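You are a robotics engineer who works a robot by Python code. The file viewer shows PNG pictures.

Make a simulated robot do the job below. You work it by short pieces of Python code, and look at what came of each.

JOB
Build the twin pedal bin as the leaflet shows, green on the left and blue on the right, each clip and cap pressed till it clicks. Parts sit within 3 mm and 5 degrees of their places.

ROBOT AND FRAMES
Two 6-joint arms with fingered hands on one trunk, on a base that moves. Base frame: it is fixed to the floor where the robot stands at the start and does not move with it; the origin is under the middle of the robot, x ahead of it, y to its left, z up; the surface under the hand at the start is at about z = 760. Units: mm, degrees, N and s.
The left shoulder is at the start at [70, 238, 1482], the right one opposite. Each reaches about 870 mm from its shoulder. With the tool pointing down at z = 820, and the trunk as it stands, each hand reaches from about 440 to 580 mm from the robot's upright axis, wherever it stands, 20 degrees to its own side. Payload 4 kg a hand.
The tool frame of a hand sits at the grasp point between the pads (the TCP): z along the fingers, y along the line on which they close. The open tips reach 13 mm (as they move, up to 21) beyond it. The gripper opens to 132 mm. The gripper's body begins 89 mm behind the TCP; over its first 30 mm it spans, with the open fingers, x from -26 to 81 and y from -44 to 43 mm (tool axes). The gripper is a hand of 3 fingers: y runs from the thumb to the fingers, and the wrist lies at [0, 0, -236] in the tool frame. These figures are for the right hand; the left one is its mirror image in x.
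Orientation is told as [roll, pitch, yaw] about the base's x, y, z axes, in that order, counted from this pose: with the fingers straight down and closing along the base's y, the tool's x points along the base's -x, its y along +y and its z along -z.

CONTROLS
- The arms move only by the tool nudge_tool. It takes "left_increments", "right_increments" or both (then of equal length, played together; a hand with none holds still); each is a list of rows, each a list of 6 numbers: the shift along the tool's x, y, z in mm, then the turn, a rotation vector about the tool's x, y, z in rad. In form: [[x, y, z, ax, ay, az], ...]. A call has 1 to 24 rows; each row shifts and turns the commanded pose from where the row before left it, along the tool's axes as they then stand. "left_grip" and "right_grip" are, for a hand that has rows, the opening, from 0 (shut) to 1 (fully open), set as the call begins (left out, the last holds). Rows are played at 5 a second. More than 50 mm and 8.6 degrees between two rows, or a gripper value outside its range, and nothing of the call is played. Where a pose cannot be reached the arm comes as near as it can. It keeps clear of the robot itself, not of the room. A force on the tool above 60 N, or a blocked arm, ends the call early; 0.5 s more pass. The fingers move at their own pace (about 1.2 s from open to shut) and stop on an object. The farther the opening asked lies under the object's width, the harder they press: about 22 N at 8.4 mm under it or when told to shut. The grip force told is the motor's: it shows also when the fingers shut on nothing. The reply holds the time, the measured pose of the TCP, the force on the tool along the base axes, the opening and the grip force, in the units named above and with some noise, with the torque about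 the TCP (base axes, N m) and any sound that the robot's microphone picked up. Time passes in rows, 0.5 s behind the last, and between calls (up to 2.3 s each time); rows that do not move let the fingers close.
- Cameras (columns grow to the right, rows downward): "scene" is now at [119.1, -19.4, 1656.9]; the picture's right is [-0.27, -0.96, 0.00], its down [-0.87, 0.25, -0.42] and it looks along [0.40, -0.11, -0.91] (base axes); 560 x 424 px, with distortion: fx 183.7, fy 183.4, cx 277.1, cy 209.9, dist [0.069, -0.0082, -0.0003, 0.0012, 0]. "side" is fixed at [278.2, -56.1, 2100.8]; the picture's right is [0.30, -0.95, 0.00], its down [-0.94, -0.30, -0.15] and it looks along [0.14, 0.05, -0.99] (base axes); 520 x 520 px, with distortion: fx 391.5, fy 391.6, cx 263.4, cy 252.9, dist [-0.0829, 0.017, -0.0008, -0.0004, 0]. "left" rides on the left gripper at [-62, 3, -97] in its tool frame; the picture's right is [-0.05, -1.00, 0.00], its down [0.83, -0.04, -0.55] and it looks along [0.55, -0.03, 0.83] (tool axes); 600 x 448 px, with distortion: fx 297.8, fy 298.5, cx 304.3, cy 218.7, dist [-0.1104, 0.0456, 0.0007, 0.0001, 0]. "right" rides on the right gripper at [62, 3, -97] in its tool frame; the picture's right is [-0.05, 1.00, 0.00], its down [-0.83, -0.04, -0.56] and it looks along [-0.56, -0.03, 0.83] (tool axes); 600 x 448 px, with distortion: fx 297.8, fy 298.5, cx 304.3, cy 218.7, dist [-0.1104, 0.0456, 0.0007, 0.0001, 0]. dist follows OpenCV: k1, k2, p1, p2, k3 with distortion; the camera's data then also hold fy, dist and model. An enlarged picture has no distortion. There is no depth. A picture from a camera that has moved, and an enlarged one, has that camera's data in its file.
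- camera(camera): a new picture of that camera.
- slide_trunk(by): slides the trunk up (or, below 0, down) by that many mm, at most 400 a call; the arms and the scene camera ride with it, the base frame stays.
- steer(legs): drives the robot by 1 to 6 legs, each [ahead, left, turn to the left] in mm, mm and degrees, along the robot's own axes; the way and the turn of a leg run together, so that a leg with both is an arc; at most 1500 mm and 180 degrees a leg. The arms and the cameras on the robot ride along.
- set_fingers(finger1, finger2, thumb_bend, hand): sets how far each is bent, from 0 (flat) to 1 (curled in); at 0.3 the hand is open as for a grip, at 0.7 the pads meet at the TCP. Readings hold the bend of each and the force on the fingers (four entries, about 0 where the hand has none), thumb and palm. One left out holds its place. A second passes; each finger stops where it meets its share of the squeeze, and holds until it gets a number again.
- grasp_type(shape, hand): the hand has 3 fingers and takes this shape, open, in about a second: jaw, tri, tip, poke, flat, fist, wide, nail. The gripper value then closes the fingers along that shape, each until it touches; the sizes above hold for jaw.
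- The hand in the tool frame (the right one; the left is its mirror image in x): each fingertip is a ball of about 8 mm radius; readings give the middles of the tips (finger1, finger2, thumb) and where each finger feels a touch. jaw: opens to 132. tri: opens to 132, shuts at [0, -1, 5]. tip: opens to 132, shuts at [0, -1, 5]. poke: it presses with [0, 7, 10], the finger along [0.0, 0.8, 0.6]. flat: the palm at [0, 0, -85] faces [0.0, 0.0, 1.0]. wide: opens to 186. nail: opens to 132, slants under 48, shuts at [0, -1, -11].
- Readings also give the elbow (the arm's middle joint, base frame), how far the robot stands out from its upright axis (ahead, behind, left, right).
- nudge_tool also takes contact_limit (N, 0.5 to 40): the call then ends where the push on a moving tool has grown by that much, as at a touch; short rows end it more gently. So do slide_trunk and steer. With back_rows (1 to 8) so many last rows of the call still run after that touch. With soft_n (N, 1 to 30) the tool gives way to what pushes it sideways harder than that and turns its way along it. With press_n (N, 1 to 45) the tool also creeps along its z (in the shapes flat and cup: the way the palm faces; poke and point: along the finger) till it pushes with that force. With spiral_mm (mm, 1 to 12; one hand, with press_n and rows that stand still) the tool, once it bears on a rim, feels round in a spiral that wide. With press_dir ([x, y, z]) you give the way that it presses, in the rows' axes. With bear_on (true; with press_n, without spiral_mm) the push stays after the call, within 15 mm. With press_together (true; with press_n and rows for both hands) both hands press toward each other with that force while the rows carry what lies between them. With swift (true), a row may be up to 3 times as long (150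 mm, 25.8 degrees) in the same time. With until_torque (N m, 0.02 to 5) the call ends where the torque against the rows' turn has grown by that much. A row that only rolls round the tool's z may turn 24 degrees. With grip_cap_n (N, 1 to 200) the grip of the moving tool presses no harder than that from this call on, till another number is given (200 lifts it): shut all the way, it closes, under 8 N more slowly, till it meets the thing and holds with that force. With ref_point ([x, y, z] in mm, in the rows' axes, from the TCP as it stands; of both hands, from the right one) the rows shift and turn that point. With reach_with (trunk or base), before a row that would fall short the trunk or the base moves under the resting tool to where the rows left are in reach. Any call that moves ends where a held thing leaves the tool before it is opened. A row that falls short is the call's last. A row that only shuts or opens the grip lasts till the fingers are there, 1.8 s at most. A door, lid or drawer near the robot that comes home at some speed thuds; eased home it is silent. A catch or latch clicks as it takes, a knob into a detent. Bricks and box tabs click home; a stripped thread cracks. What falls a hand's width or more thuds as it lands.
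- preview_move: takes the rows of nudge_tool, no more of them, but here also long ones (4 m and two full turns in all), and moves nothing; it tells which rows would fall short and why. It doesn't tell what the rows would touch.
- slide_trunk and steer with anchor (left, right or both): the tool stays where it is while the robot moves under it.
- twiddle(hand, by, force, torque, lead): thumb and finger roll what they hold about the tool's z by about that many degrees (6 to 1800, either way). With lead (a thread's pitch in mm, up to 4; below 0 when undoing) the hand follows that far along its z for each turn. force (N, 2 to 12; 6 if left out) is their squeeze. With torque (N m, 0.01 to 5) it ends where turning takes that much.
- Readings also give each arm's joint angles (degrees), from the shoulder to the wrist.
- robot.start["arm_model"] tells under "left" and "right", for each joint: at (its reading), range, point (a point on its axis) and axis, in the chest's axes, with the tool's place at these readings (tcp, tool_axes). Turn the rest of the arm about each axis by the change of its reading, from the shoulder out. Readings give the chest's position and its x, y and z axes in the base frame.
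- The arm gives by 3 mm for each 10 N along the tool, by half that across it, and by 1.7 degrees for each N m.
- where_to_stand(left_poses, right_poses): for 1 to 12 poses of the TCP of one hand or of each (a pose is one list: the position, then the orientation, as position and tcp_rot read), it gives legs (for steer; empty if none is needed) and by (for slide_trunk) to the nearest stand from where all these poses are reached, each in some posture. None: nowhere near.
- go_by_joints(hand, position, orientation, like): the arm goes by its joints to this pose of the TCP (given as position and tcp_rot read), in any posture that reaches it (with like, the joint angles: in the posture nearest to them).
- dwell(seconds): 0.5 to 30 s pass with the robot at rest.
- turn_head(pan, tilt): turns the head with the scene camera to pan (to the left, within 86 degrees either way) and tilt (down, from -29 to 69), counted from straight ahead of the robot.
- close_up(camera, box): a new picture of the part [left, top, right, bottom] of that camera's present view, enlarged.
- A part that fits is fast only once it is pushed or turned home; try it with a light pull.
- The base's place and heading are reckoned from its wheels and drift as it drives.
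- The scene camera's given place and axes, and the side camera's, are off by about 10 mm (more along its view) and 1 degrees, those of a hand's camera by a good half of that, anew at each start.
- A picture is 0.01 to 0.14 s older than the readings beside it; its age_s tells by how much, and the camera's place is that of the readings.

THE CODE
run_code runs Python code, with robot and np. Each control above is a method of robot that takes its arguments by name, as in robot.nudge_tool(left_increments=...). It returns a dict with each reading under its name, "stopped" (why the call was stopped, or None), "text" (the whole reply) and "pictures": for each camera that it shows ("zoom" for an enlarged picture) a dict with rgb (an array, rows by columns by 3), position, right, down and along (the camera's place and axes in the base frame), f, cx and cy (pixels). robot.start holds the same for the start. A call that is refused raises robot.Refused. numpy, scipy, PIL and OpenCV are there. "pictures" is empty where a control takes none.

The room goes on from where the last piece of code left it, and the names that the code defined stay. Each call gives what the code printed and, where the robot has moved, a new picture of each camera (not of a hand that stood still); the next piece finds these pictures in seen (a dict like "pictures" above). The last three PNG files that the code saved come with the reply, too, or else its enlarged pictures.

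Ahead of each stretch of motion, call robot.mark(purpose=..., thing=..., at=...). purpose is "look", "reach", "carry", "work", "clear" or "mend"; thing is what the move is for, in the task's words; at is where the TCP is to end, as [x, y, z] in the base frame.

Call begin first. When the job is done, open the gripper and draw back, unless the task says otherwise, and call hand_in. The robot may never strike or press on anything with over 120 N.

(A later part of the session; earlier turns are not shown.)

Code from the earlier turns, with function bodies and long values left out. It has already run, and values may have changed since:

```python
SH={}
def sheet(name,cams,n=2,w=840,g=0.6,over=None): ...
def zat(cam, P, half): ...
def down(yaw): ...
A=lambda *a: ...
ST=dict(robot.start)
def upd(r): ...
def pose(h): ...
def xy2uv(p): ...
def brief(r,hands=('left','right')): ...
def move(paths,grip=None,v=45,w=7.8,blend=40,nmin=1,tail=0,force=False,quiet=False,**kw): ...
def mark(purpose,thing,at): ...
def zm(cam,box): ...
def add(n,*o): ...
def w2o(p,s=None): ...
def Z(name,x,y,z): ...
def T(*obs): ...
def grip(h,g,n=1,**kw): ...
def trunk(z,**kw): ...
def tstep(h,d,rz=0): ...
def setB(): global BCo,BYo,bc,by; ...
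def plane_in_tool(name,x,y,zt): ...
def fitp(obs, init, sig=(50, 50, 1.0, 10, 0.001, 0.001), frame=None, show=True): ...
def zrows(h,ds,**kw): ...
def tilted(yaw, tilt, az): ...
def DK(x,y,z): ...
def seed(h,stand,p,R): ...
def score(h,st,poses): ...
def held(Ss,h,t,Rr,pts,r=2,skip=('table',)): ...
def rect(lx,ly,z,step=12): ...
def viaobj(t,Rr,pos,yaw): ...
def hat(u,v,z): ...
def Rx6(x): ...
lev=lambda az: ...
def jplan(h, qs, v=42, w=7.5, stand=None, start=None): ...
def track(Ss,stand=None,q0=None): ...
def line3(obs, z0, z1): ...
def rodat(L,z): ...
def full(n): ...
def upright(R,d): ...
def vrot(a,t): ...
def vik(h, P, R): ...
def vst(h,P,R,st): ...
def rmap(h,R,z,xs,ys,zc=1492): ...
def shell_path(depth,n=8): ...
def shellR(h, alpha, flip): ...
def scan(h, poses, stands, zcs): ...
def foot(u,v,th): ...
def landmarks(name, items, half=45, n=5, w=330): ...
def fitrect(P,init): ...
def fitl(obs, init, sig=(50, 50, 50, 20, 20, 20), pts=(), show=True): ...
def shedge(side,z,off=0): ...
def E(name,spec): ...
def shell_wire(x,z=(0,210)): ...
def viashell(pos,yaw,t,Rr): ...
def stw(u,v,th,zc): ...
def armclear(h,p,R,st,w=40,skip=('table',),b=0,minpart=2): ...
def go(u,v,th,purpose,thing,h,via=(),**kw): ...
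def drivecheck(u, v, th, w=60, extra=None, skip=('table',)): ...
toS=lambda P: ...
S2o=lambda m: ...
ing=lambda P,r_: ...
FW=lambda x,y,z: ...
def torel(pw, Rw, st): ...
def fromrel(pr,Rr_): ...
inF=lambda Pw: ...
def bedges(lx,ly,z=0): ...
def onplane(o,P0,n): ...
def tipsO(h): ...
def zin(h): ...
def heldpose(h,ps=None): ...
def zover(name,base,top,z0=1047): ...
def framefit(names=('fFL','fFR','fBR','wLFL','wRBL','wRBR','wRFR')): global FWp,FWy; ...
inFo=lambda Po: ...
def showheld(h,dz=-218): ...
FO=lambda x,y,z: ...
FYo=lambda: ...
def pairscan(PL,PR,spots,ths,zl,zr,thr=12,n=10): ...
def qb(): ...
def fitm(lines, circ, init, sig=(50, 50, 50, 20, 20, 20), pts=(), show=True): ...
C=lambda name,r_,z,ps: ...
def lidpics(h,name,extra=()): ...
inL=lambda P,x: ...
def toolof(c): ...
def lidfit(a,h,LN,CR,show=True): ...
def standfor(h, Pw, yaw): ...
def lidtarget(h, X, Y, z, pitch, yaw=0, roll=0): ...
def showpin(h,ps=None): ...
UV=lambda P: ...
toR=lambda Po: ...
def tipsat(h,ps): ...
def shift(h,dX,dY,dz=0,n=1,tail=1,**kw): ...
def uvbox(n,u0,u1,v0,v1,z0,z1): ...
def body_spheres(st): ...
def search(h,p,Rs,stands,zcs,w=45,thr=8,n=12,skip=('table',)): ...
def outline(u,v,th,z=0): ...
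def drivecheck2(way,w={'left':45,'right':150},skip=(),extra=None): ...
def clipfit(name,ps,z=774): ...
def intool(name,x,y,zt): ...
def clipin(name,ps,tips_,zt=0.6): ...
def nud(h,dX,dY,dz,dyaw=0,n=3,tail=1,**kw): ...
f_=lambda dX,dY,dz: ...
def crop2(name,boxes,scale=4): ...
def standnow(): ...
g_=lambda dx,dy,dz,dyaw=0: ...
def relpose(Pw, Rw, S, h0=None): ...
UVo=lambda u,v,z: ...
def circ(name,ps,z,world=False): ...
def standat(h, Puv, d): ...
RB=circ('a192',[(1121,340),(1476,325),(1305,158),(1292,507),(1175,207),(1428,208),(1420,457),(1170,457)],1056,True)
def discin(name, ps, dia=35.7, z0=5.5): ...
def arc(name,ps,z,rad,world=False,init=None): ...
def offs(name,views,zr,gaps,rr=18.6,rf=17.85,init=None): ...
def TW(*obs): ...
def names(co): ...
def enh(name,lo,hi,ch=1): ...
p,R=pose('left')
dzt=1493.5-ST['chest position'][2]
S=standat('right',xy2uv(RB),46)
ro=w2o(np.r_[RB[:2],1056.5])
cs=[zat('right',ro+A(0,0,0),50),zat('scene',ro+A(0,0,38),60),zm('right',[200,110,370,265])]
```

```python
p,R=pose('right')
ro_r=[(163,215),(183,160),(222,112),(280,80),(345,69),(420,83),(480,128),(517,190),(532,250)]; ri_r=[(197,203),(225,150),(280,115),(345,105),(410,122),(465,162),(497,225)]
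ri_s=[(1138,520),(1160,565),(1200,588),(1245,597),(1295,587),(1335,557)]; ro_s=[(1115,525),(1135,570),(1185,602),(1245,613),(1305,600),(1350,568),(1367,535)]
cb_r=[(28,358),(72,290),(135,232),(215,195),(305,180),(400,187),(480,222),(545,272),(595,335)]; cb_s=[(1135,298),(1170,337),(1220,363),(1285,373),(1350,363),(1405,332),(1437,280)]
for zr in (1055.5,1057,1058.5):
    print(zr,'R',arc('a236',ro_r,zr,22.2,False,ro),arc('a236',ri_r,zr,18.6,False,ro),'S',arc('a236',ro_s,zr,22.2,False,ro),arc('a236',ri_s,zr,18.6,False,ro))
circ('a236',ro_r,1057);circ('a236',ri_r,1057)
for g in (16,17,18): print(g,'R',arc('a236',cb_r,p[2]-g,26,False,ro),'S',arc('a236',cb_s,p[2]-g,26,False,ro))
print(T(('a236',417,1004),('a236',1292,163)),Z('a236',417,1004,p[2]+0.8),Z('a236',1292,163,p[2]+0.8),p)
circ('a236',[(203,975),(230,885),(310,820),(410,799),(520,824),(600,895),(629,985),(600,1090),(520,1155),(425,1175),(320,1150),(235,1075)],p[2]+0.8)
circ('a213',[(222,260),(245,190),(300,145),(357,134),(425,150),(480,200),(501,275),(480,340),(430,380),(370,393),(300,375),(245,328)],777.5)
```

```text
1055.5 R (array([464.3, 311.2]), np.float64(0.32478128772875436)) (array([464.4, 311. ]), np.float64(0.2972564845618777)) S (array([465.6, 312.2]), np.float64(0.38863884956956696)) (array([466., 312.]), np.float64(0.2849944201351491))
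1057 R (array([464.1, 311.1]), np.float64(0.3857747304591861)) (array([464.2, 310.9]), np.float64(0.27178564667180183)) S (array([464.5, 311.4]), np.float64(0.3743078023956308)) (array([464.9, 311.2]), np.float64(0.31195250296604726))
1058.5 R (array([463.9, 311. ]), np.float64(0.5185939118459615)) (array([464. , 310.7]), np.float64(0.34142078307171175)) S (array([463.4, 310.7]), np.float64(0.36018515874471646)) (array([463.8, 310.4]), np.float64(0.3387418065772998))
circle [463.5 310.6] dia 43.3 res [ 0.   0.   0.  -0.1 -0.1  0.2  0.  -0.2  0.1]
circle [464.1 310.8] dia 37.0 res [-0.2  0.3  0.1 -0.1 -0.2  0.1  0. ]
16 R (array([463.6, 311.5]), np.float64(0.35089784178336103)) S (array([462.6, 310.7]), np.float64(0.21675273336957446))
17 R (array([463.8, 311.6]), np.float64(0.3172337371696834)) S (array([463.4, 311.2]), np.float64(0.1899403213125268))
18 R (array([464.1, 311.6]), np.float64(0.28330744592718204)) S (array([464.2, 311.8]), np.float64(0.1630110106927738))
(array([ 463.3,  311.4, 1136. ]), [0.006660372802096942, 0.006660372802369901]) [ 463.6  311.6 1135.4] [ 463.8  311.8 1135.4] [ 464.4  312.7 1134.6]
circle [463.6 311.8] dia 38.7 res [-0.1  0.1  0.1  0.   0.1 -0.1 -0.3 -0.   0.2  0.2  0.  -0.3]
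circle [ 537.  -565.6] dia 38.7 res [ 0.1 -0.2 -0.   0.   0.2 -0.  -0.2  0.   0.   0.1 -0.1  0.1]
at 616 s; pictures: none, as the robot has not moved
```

```python
ro=A(464.2,311.1,1057)
mark('carry','second white cap onto the blue ring',A(464.9,312.2,1070))
r=upd(robot.slide_trunk(by=-46)); brief(r,['right'])
cs=[zat('right',ro+A(-6,-6,0),45),zat('scene',ro+A(0,0,8),50)]
sheet('a',cs,2,840,0.6);SH['a237']=SH['a']
```

```text
t=616.7 stop=None
 right p=[464.5, 311.8, 1089.2] rpy=[0.0, 0.0, 45.3] F=[0.1, -0.4, -0.5] M=[-0.02, 0.0, 0.01] w=44.5 gf=19.7 ff=[9.1, 9.9, 0.0, 0.0, 18.5, 0.0] q=[49, 5, 0, 59, 3, -108, -78]
 NOTE right_touch: [[9.6, 25.6, 3.9], [-8.9, 24.8, 3.5], [0.1, -24.3, 3.5]]
at 617 s; pictures: scene, right, left, side, a.png
```

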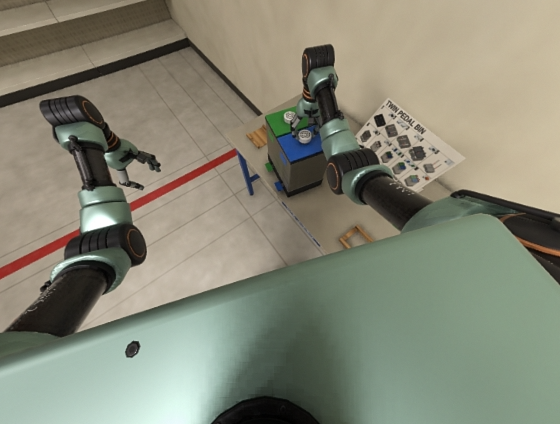

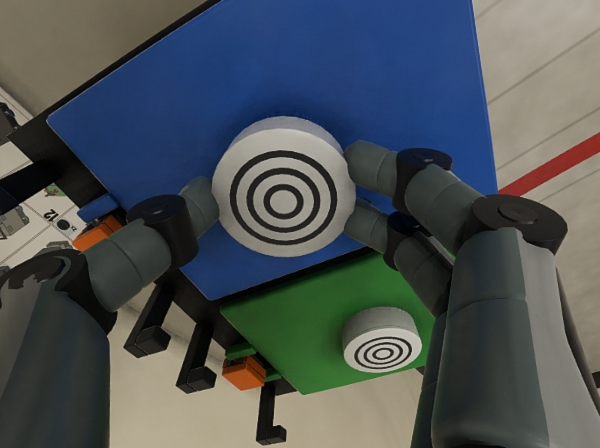

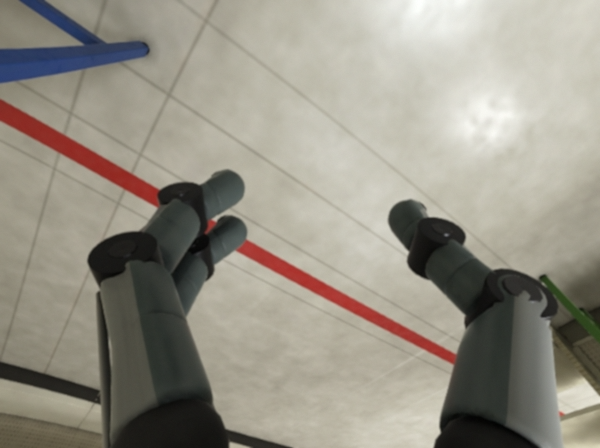

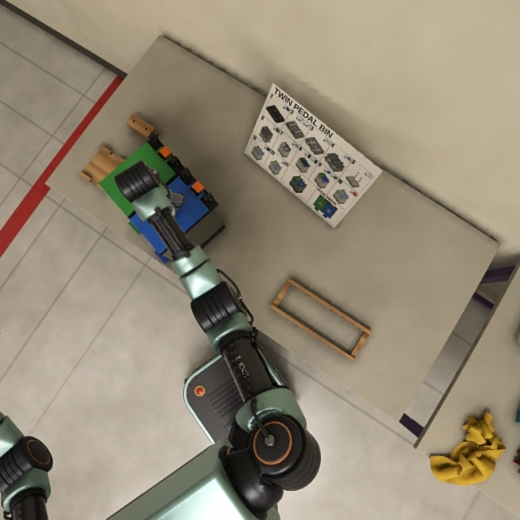

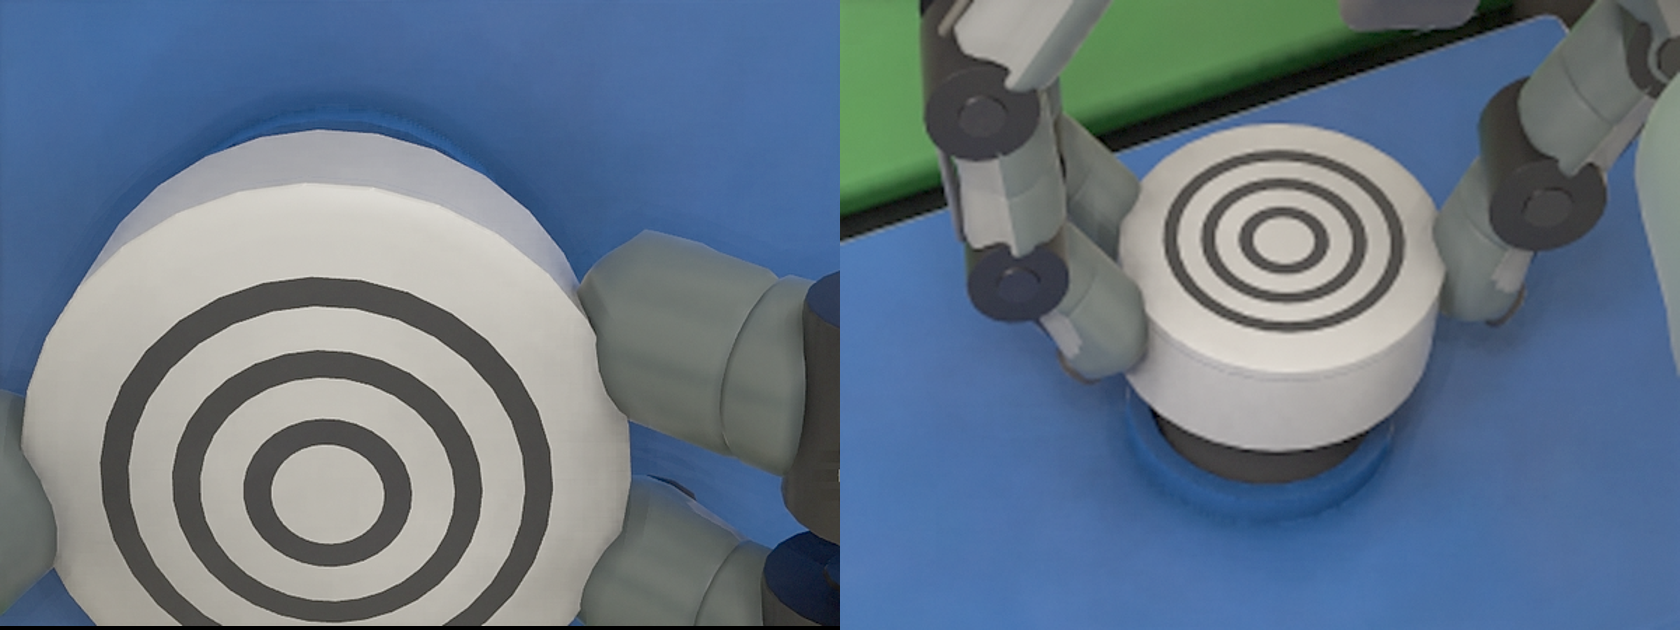

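```python
p,R=pose('right')
ro_r=[(235,143),(280,126),(335,119),(390,128),(430,144),(465,163)]
ri_s=[(1152,412),(1165,445),(1205,472),(1260,483),(1315,474),(1355,448),(1366,432)]; ro_s=[(1126,400),(1135,445),(1185,485),(1260,502),(1330,488),(1378,452),(1393,420)]
cb_r=[(88,275),(130,215),(190,165),(255,139),(325,129),(400,139),(465,165),(525,213),(570,272)]; cb_s=[(1126,375),(1160,415),(1215,443),(1280,452),(1345,440),(1400,408),(1428,365)]
for zr in (1056,1057,1058):
    print(zr,'R',arc('a237',ro_r,zr,21.8,False,ro),'S',arc('a237',ro_s,zr,22,False,ro),arc('a237',ri_s,zr,18.6,False,ro))
for g in (16.5,17.5): print(g,'R',arc('a237',cb_r,p[2]-g,26,False,ro),'S',arc('a237',cb_s,p[2]-g,26,False,ro))
print(T(('a237',328,494),('a237',1284,241)))
```

```text
1056 R (array([463.5, 309.4]), np.float64(0.13268895308533857)) S (array([464.5, 311.7]), np.float64(0.6900874156260883)) (array([465.4, 311.9]), np.float64(0.42957167104962224))
1057 R (array([463.3, 309.3]), np.float64(0.11695734850453121)) S (array([463.7, 311.1]), np.float64(0.6746383551423172)) (array([464.5, 311.4]), np.float64(0.45066507668894573))
1058 R (array([463.1, 309.2]), np.float64(0.1155722297896915)) S (array([462.9, 310.6]), np.float64(0.6593232791159451)) (array([463.7, 310.8]), np.float64(0.4716521690042903))
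16.5 R (array([464.1, 310.4]), np.float64(0.31679860705239093)) S (array([463.7, 310.7]), np.float64(0.2589462195151384))
17.5 R (array([464.3, 310.5]), np.float64(0.22928505239330832)) S (array([464.5, 311.2]), np.float64(0.2325533958204069))
(array([ 462.3,  309.7, 1092.7]), [0.2741064893808728, 0.27410648938091137])
at 617 s; pictures: none, as the robot has not moved
```

```python
r=upd(robot.slide_trunk(by=-20,contact_limit=3)); brief(r,['right'])
cs=[zat('right',ro+A(-6,-6,0),45),zat('scene',ro+A(0,0,8),50)]
sheet('a',cs,2,840,0.6);SH['a238']=SH['a']
```

```text
t=618.5 stop=the force on the tool changed by as much as was asked; the commanded pose is now the measured one
 right p=[466.0, 312.8, 1074.5] rpy=[0.0, 0.0, 45.3] F=[0.6, -0.1, 0.4] M=[-0.02, -0.01, 0.01] w=44.7 gf=20.1 ff=[10.1, 10.2, 0.1, 0.0, 19.4, 0.0] q=[49, 5, 0, 59, 3, -108, -78]
 NOTE right_touch: [[9.4, 25.9, 4.4], [-8.6, 24.7, 4.5], [0.3, -23.1, 2.6]]
at 618 s; pictures: scene, right, left, side, a.png
```

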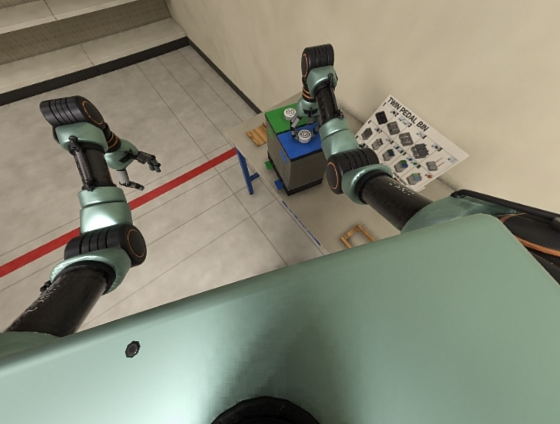

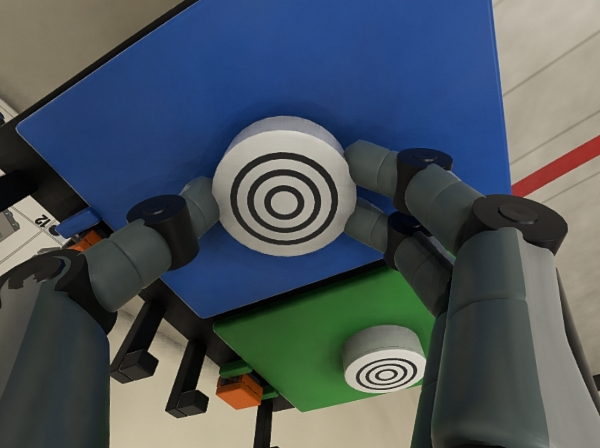

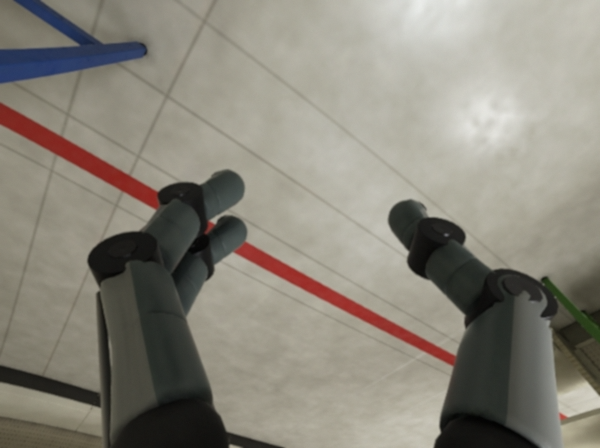

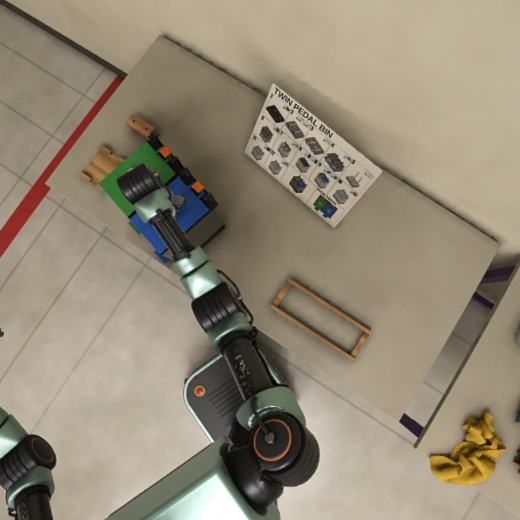

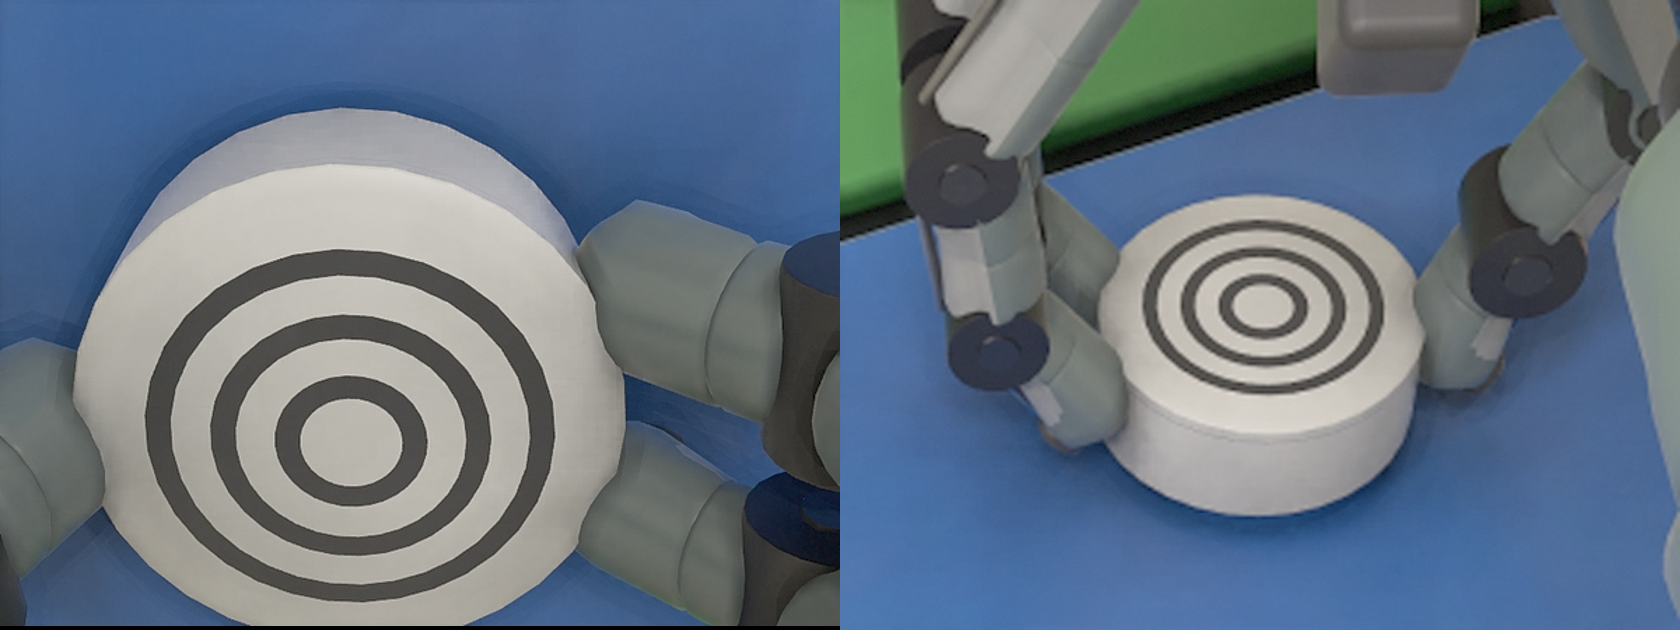

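```python
p,R=pose('right')
cb_r=[(120,255),(165,190),(220,145),(280,118),(345,107),(415,117),(475,143),(535,190),(575,242)]; cb_s=[(1105,440),(1140,478),(1195,507),(1260,517),(1325,505),(1385,470),(1412,420)]
for g in (16.5,17.5): print(g,'R',arc('a238',cb_r,p[2]-g,26,False,ro),'S',arc('a238',cb_s,p[2]-g,26,False,ro))
print(T(('a238',351,443),('a238',1263,306)),Z('a238',351,443,p[2]+0.8),Z('a238',1263,306,p[2]+0.8))
# lid corner in earlier and present views
print('corner a236',Z('a236',178,1218,1052.5),'outer',Z('a235',659,693,1052.5))
cs=[zm('right',[170,290,240,342]),zm('right',[0,100,70,152])]
sheet('a',cs,2,840,0.6);SH['a239']=SH['a']
```

```text
16.5 R (array([464.3, 312.4]), np.float64(0.24763081089847816)) S (array([463.8, 312.7]), np.float64(0.2504546036164932))
17.5 R (array([464.5, 312.5]), np.float64(0.3582012087442692)) S (array([464.6, 313.2]), np.float64(0.2602348882763401))
(array([ 463.6,  312.8, 1076.5]), [0.292402217533451, 0.2924022175334102]) [ 464.3  312.9 1075.3] [ 464.5  313.7 1075.3]
corner a236 [ 571.6  335.6 1052.5] outer [ 521.7  217.1 1052.5]
at 618 s; pictures: a.png
```

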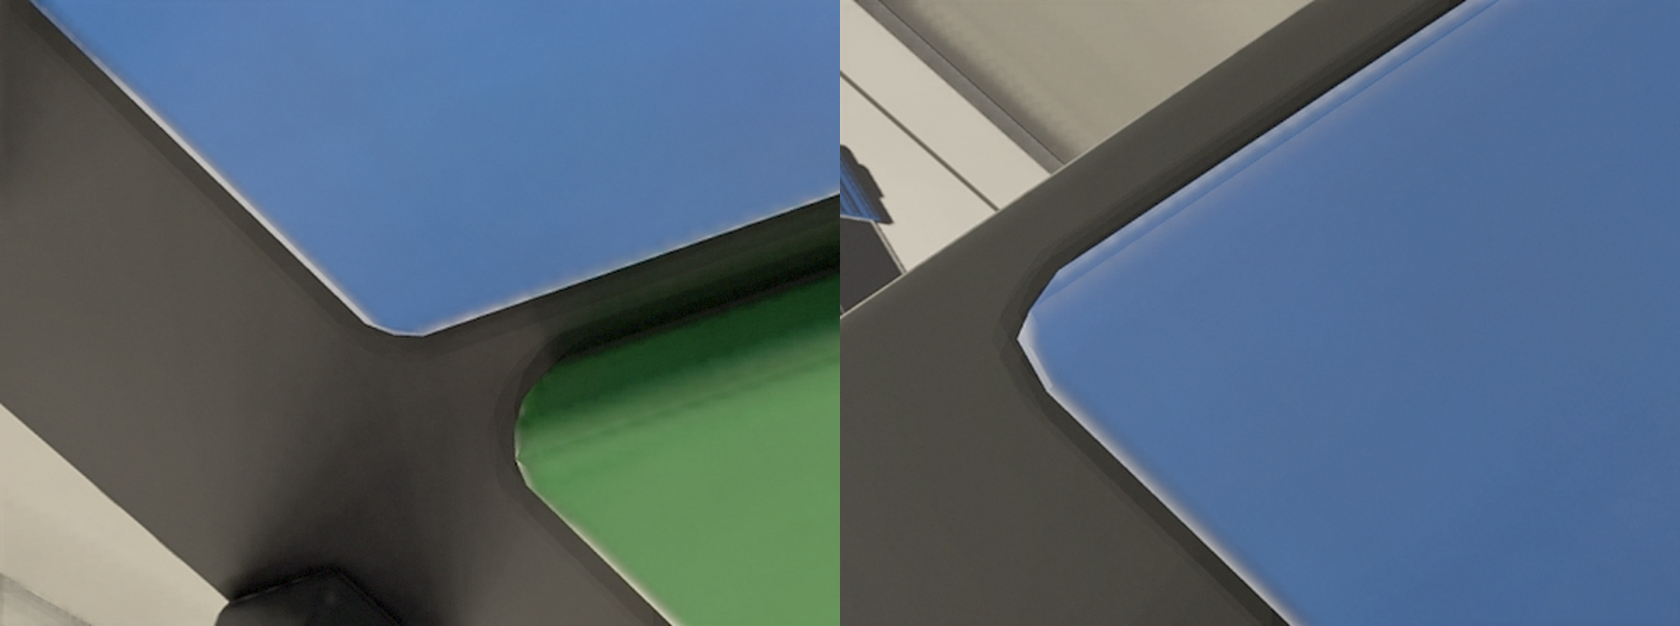

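```python
for z in (1050,1051,1052,1053):
    a1,a2=Z('a236',178,1218,z),Z('a235',659,693,z); b1_,b2_=Z('a239',398,335,z),Z('a239',1018,340,z)
    print(z,a1,a2,b1_,b2_,np.round(b1_-a1,1),np.round(b2_-a2,1),np.linalg.norm(a1-a2).round(1),np.linalg.norm(b1_-b2_).round(1))
for n_,i in (('a235',-1),('a236',0),('a236',2),('a238',0),('a239',0),('a239',1)): print(n_,SH[n_][i][0]['position'])
```

```text
1050 [ 573.8  336.4 1050. ] [ 523.2  216.2 1050. ] [ 574.4  336.9 1050. ] [ 523.7  215.  1050. ] [0.6 0.5 0. ] [ 0.5 -1.2  0. ] 130.5 132.0
1051 [ 572.9  336.1 1051. ] [ 522.6  216.6 1051. ] [ 573.1  336.4 1051. ] [ 522.8  215.6 1051. ] [0.1 0.3 0. ] [ 0.2 -1.   0. ] 129.7 130.9
1052 [ 572.1  335.8 1052. ] [ 522.   216.9 1052. ] [ 571.7  335.9 1052. ] [ 521.9  216.1 1052. ] [-0.3  0.1  0. ] [-0.1 -0.8  0. ] 129.0 129.8
1053 [ 571.2  335.5 1053. ] [ 521.4  217.3 1053. ] [ 570.4  335.5 1053. ] [ 521.   216.7 1053. ] [-0.8 -0.   0. ] [-0.4 -0.6  0. ] 128.2 128.6
a235 [ 418.5  269.7 1232. ]
a236 [ 418.5  269.7 1232. ]
a236 [ 418.5  269.7 1232. ]
a238 [ 419.   270.4 1171.7]
a239 [ 419.   270.4 1171.7]
a239 [ 419.   270.4 1171.7]
at 618 s; pictures: none, as the robot has not moved
```

```python
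p,R=pose('right')
rows=[[float(x) for x in R.T@A(*d_)]+[0.]*3 for d_ in [(-0.1,-0.6,-0.4),(-0.1,-0.6,-0.6),(-0.1,-0.6,-0.8),(0,0,-0.5)]]+[[0.]*6]
r=upd(robot.nudge_tool(right_increments=rows)); brief(r,['right'])
cs=[zat('right',ro+A(-6,-6,0),45),zat('scene',ro+A(0,0,8),50),zm('right',[170,290,240,342]),zm('right',[0,100,70,152])]
sheet('a',cs,2,840,0.6);SH['a240']=SH['a']
```

```text
t=619.6 stop=None
 right p=[463.5, 309.5, 1070.9] rpy=[0.0, 0.1, 45.3] F=[0.0, -0.4, -0.6] M=[0.01, 0.02, -0.02] w=44.7 gf=20.3 ff=[10.3, 9.9, 0.1, 0.0, 19.5, 0.0] q=[48, 5, 0, 59, 3, -108, -78]
 NOTE right_touch: [[8.8, 25.9, 4.1], [-9.3, 24.8, 3.9], [-0.4, -23.9, 3.0]] | right joints allow a turn about the tool's z of: [250.0, -90.0]
at 620 s; pictures: scene, right, side, a.png
```

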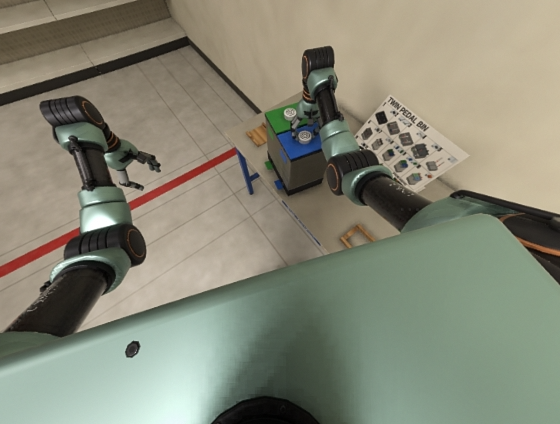

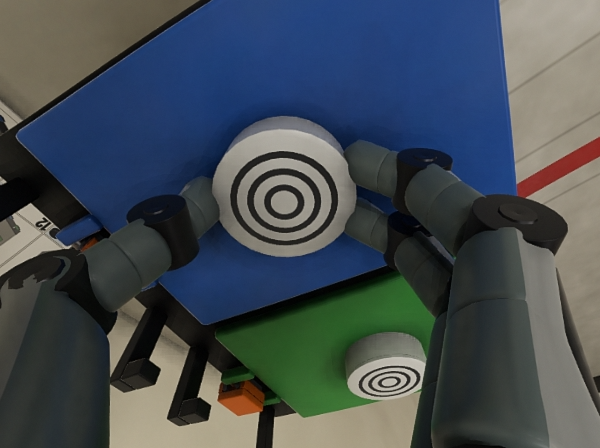

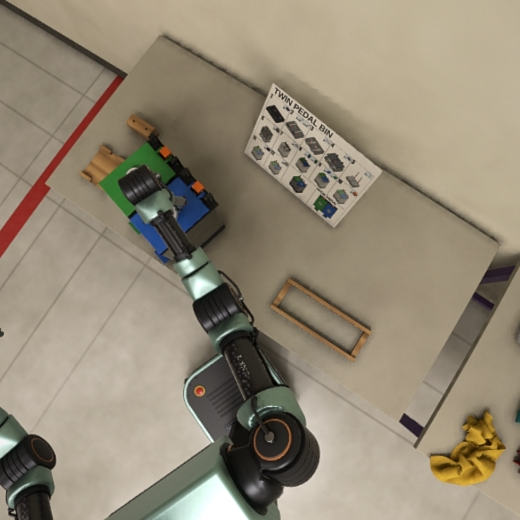

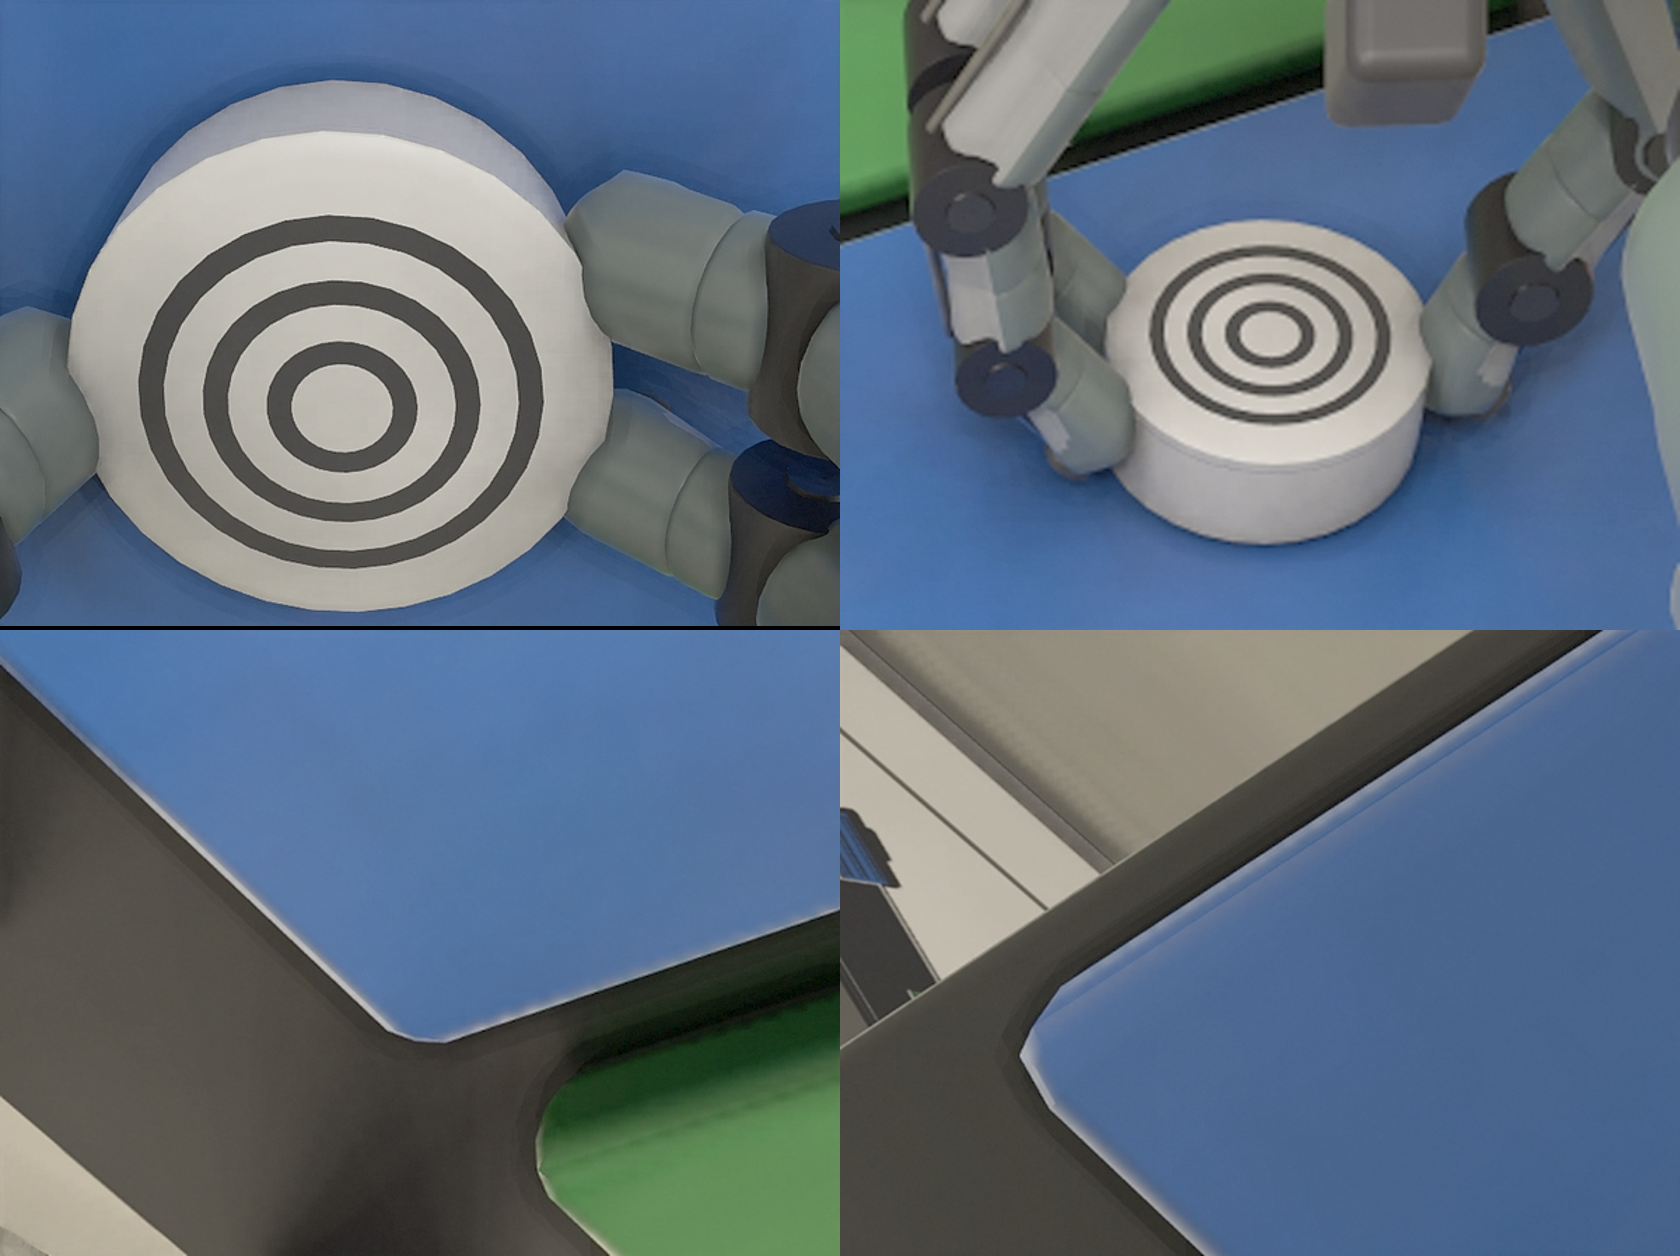

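```python
mark('work','press the white cap onto the blue ring till it clicks',pose('right')[0]+A(0,0,-2))
r=upd(robot.slide_trunk(by=-12,contact_limit=14)); brief(r,['right'])
cs=[zat('right',ro+A(-6,-6,0),45),zat('scene',ro+A(0,0,8),50),zm('right',[170,290,240,342]),zm('right',[0,100,70,152])]
sheet('a',cs,2,840,0.6);SH['a241']=SH['a']
```

```text
t=621.3 stop=the force on the tool changed by as much as was asked; the commanded pose is now the measured one
 right p=[464.9, 311.9, 1069.3] rpy=[0.3, -0.2, 45.4] F=[0.1, -0.2, 3.7] M=[0.03, 0.04, 0.02] w=44.4 gf=20.2 ff=[10.9, 10.6, 0.1, 0.1, 20.3, 0.0] q=[49, 5, 0, 60, 4, -108, -78]
 NOTE right_touch: [[8.8, 25.5, 4.1], [-8.9, 24.8, 3.6], [-0.7, -24.2, 2.1]] | heard: snap
at 621 s; pictures: scene, left, side, a.png
```

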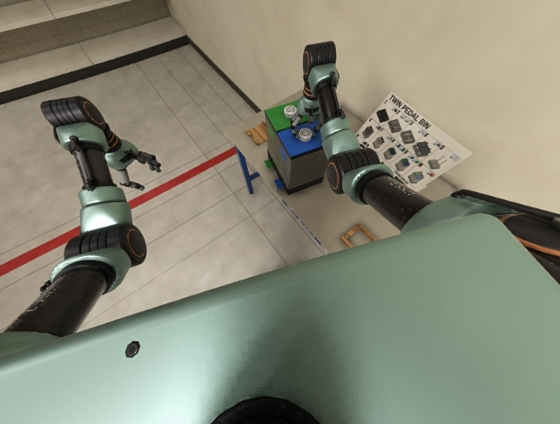

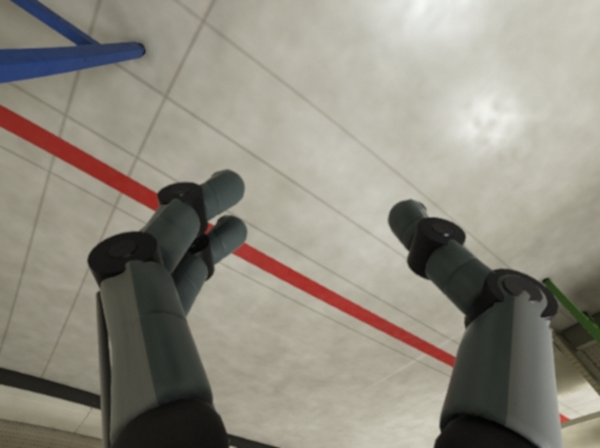

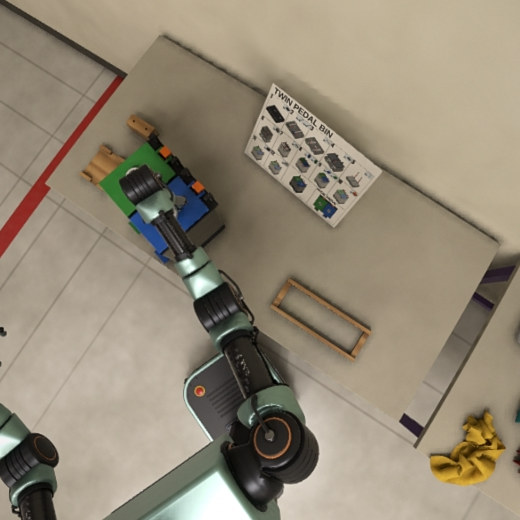

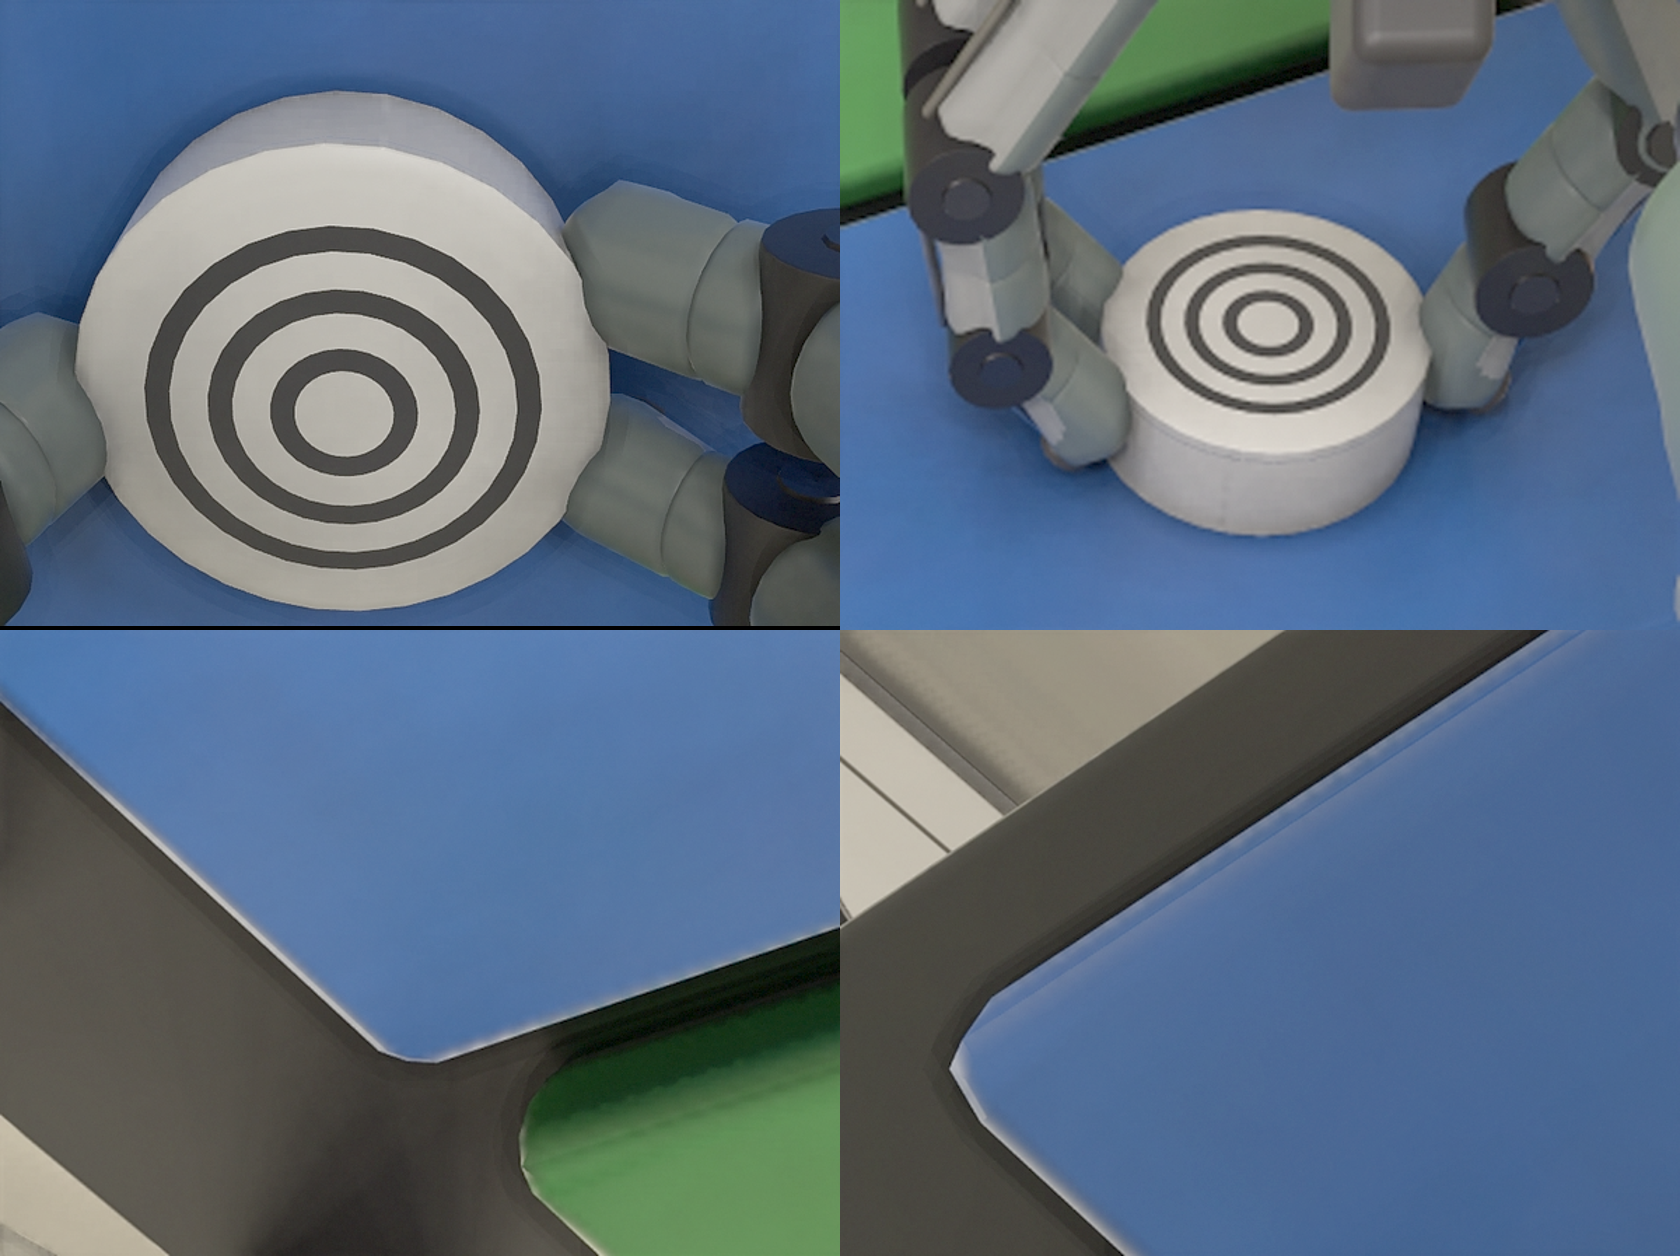

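```python
before=[zm('right',[170,290,240,342]),zm('right',[0,100,70,152])]
mark('work','try the white cap on the blue lid with a light pull',pose('right')[0]+A(0,0,2))
r=upd(robot.slide_trunk(by=5.5)); brief(r,['right'])
after=[zm('right',[170,290,240,342]),zm('right',[0,100,70,152])]
sheet('a',before+after,2,700,0.6);SH['a242']=SH['a']
```

```text
t=622.1 stop=None
 right p=[466.2, 311.1, 1071.5] rpy=[0.4, -0.2, 45.3] F=[0.2, -0.2, -3.3] M=[0.07, 0.13, 0.02] w=44.5 gf=20.1 ff=[10.3, 10.4, 0.0, 0.1, 19.7, 0.0] q=[48, 5, 0, 60, 4, -108, -78]
 NOTE right_touch: [[9.2, 25.4, 3.8], [-9.2, 24.9, 3.7], [0.1, -24.2, 3.2]]
at 622 s; pictures: scene, left, side, a.png
```

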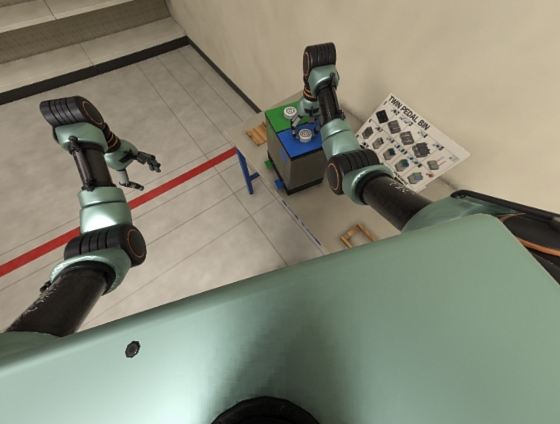

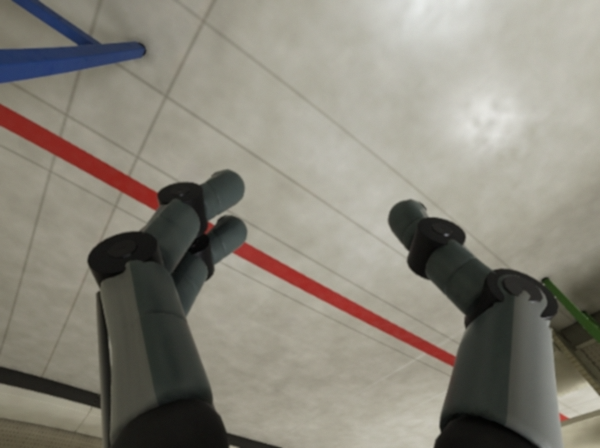

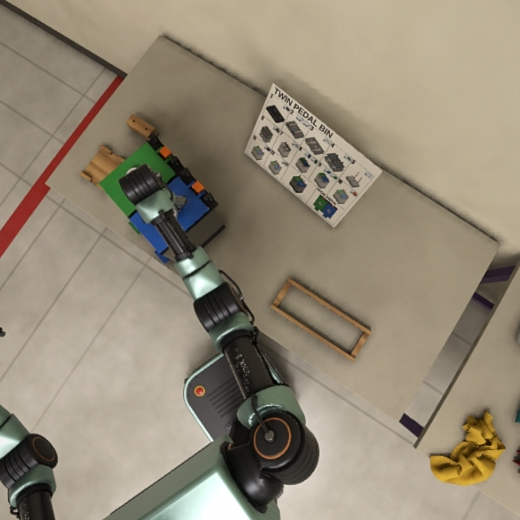

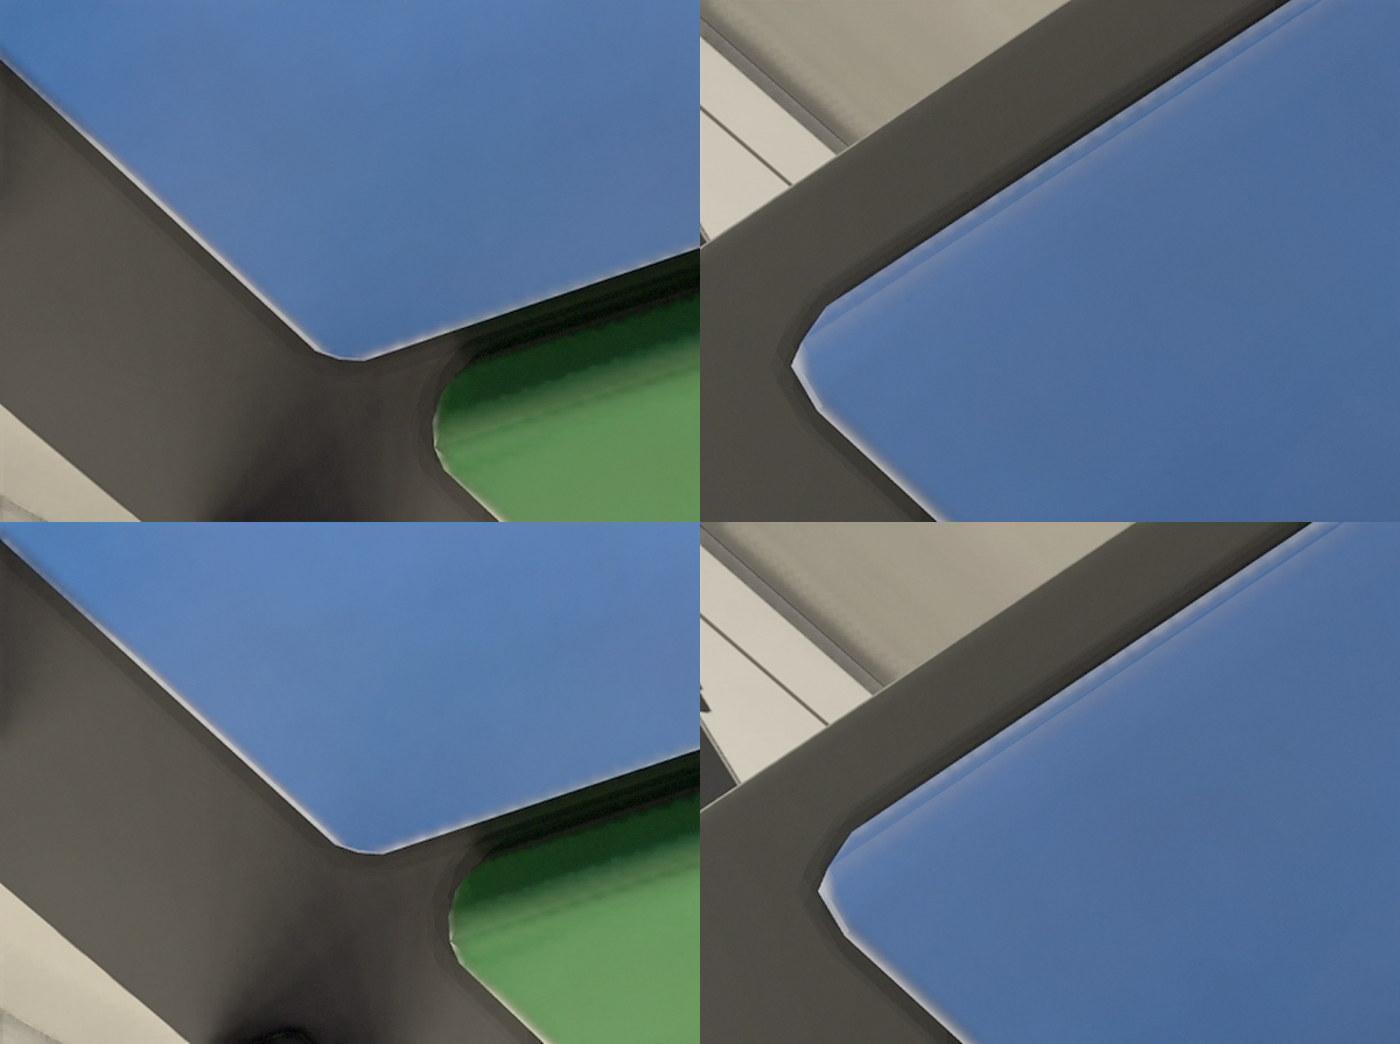

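```python
r=upd(robot.slide_trunk(by=-3.8)); brief(r,['right'])
mark('clear','white cap on the blue lid',pose('right')[0])
r=grip('right',64/186,2)
cs=[zm('side',[112,200,152,240]),zm('side',[158,160,198,200]),zm('side',[190,190,230,230]),zm('side',[92,165,132,205]),zm('right',[170,290,240,342]),zm('right',[0,100,70,152])]
sheet('a',cs,3,560,0.55);SH['a243']=SH['a']
```

```text
t=622.8 stop=None
 right p=[466.6, 311.1, 1069.6] rpy=[0.3, -0.3, 45.3] F=[-0.4, -0.2, -0.4] M=[0.03, 0.04, 0.02] w=44.5 gf=20.1 ff=[10.2, 10.3, 0.0, 0.0, 19.5, 0.0] q=[49, 5, 0, 60, 4, -108, -78]
 NOTE right_touch: [[9.6, 25.6, 4.2], [-8.3, 24.9, 4.1], [0.4, -24.2, 2.9]]
t=624.2 stop=None
 right p=[465.2, 311.7, 1069.2] rpy=[0.2, -0.3, 45.3] F=[0.3, 0.2, 0.1] M=[-0.02, -0.02, 0.01] w=63.5 gf=0.0 ff=[0.0, 0.0, 0.1, 0.1, 0.0, 0.0] q=[49, 5, 0, 60, 4, -108, -78]
 NOTE left_mean force: [-0.23, -0.03, -0.15] | right_mean force: [-0.1, 0.31, 0.17] | right joints allow a turn about the tool's z of: [250.0, -90.0]
  tips [[11.7, 40.1, 5.9], [-11.9, 39.7, 5.2], [0.5, -40.5, 4.4]] bend [0.51, 0.51, 0.51]
at 624 s; pictures: scene, right, left, side, a.png
```

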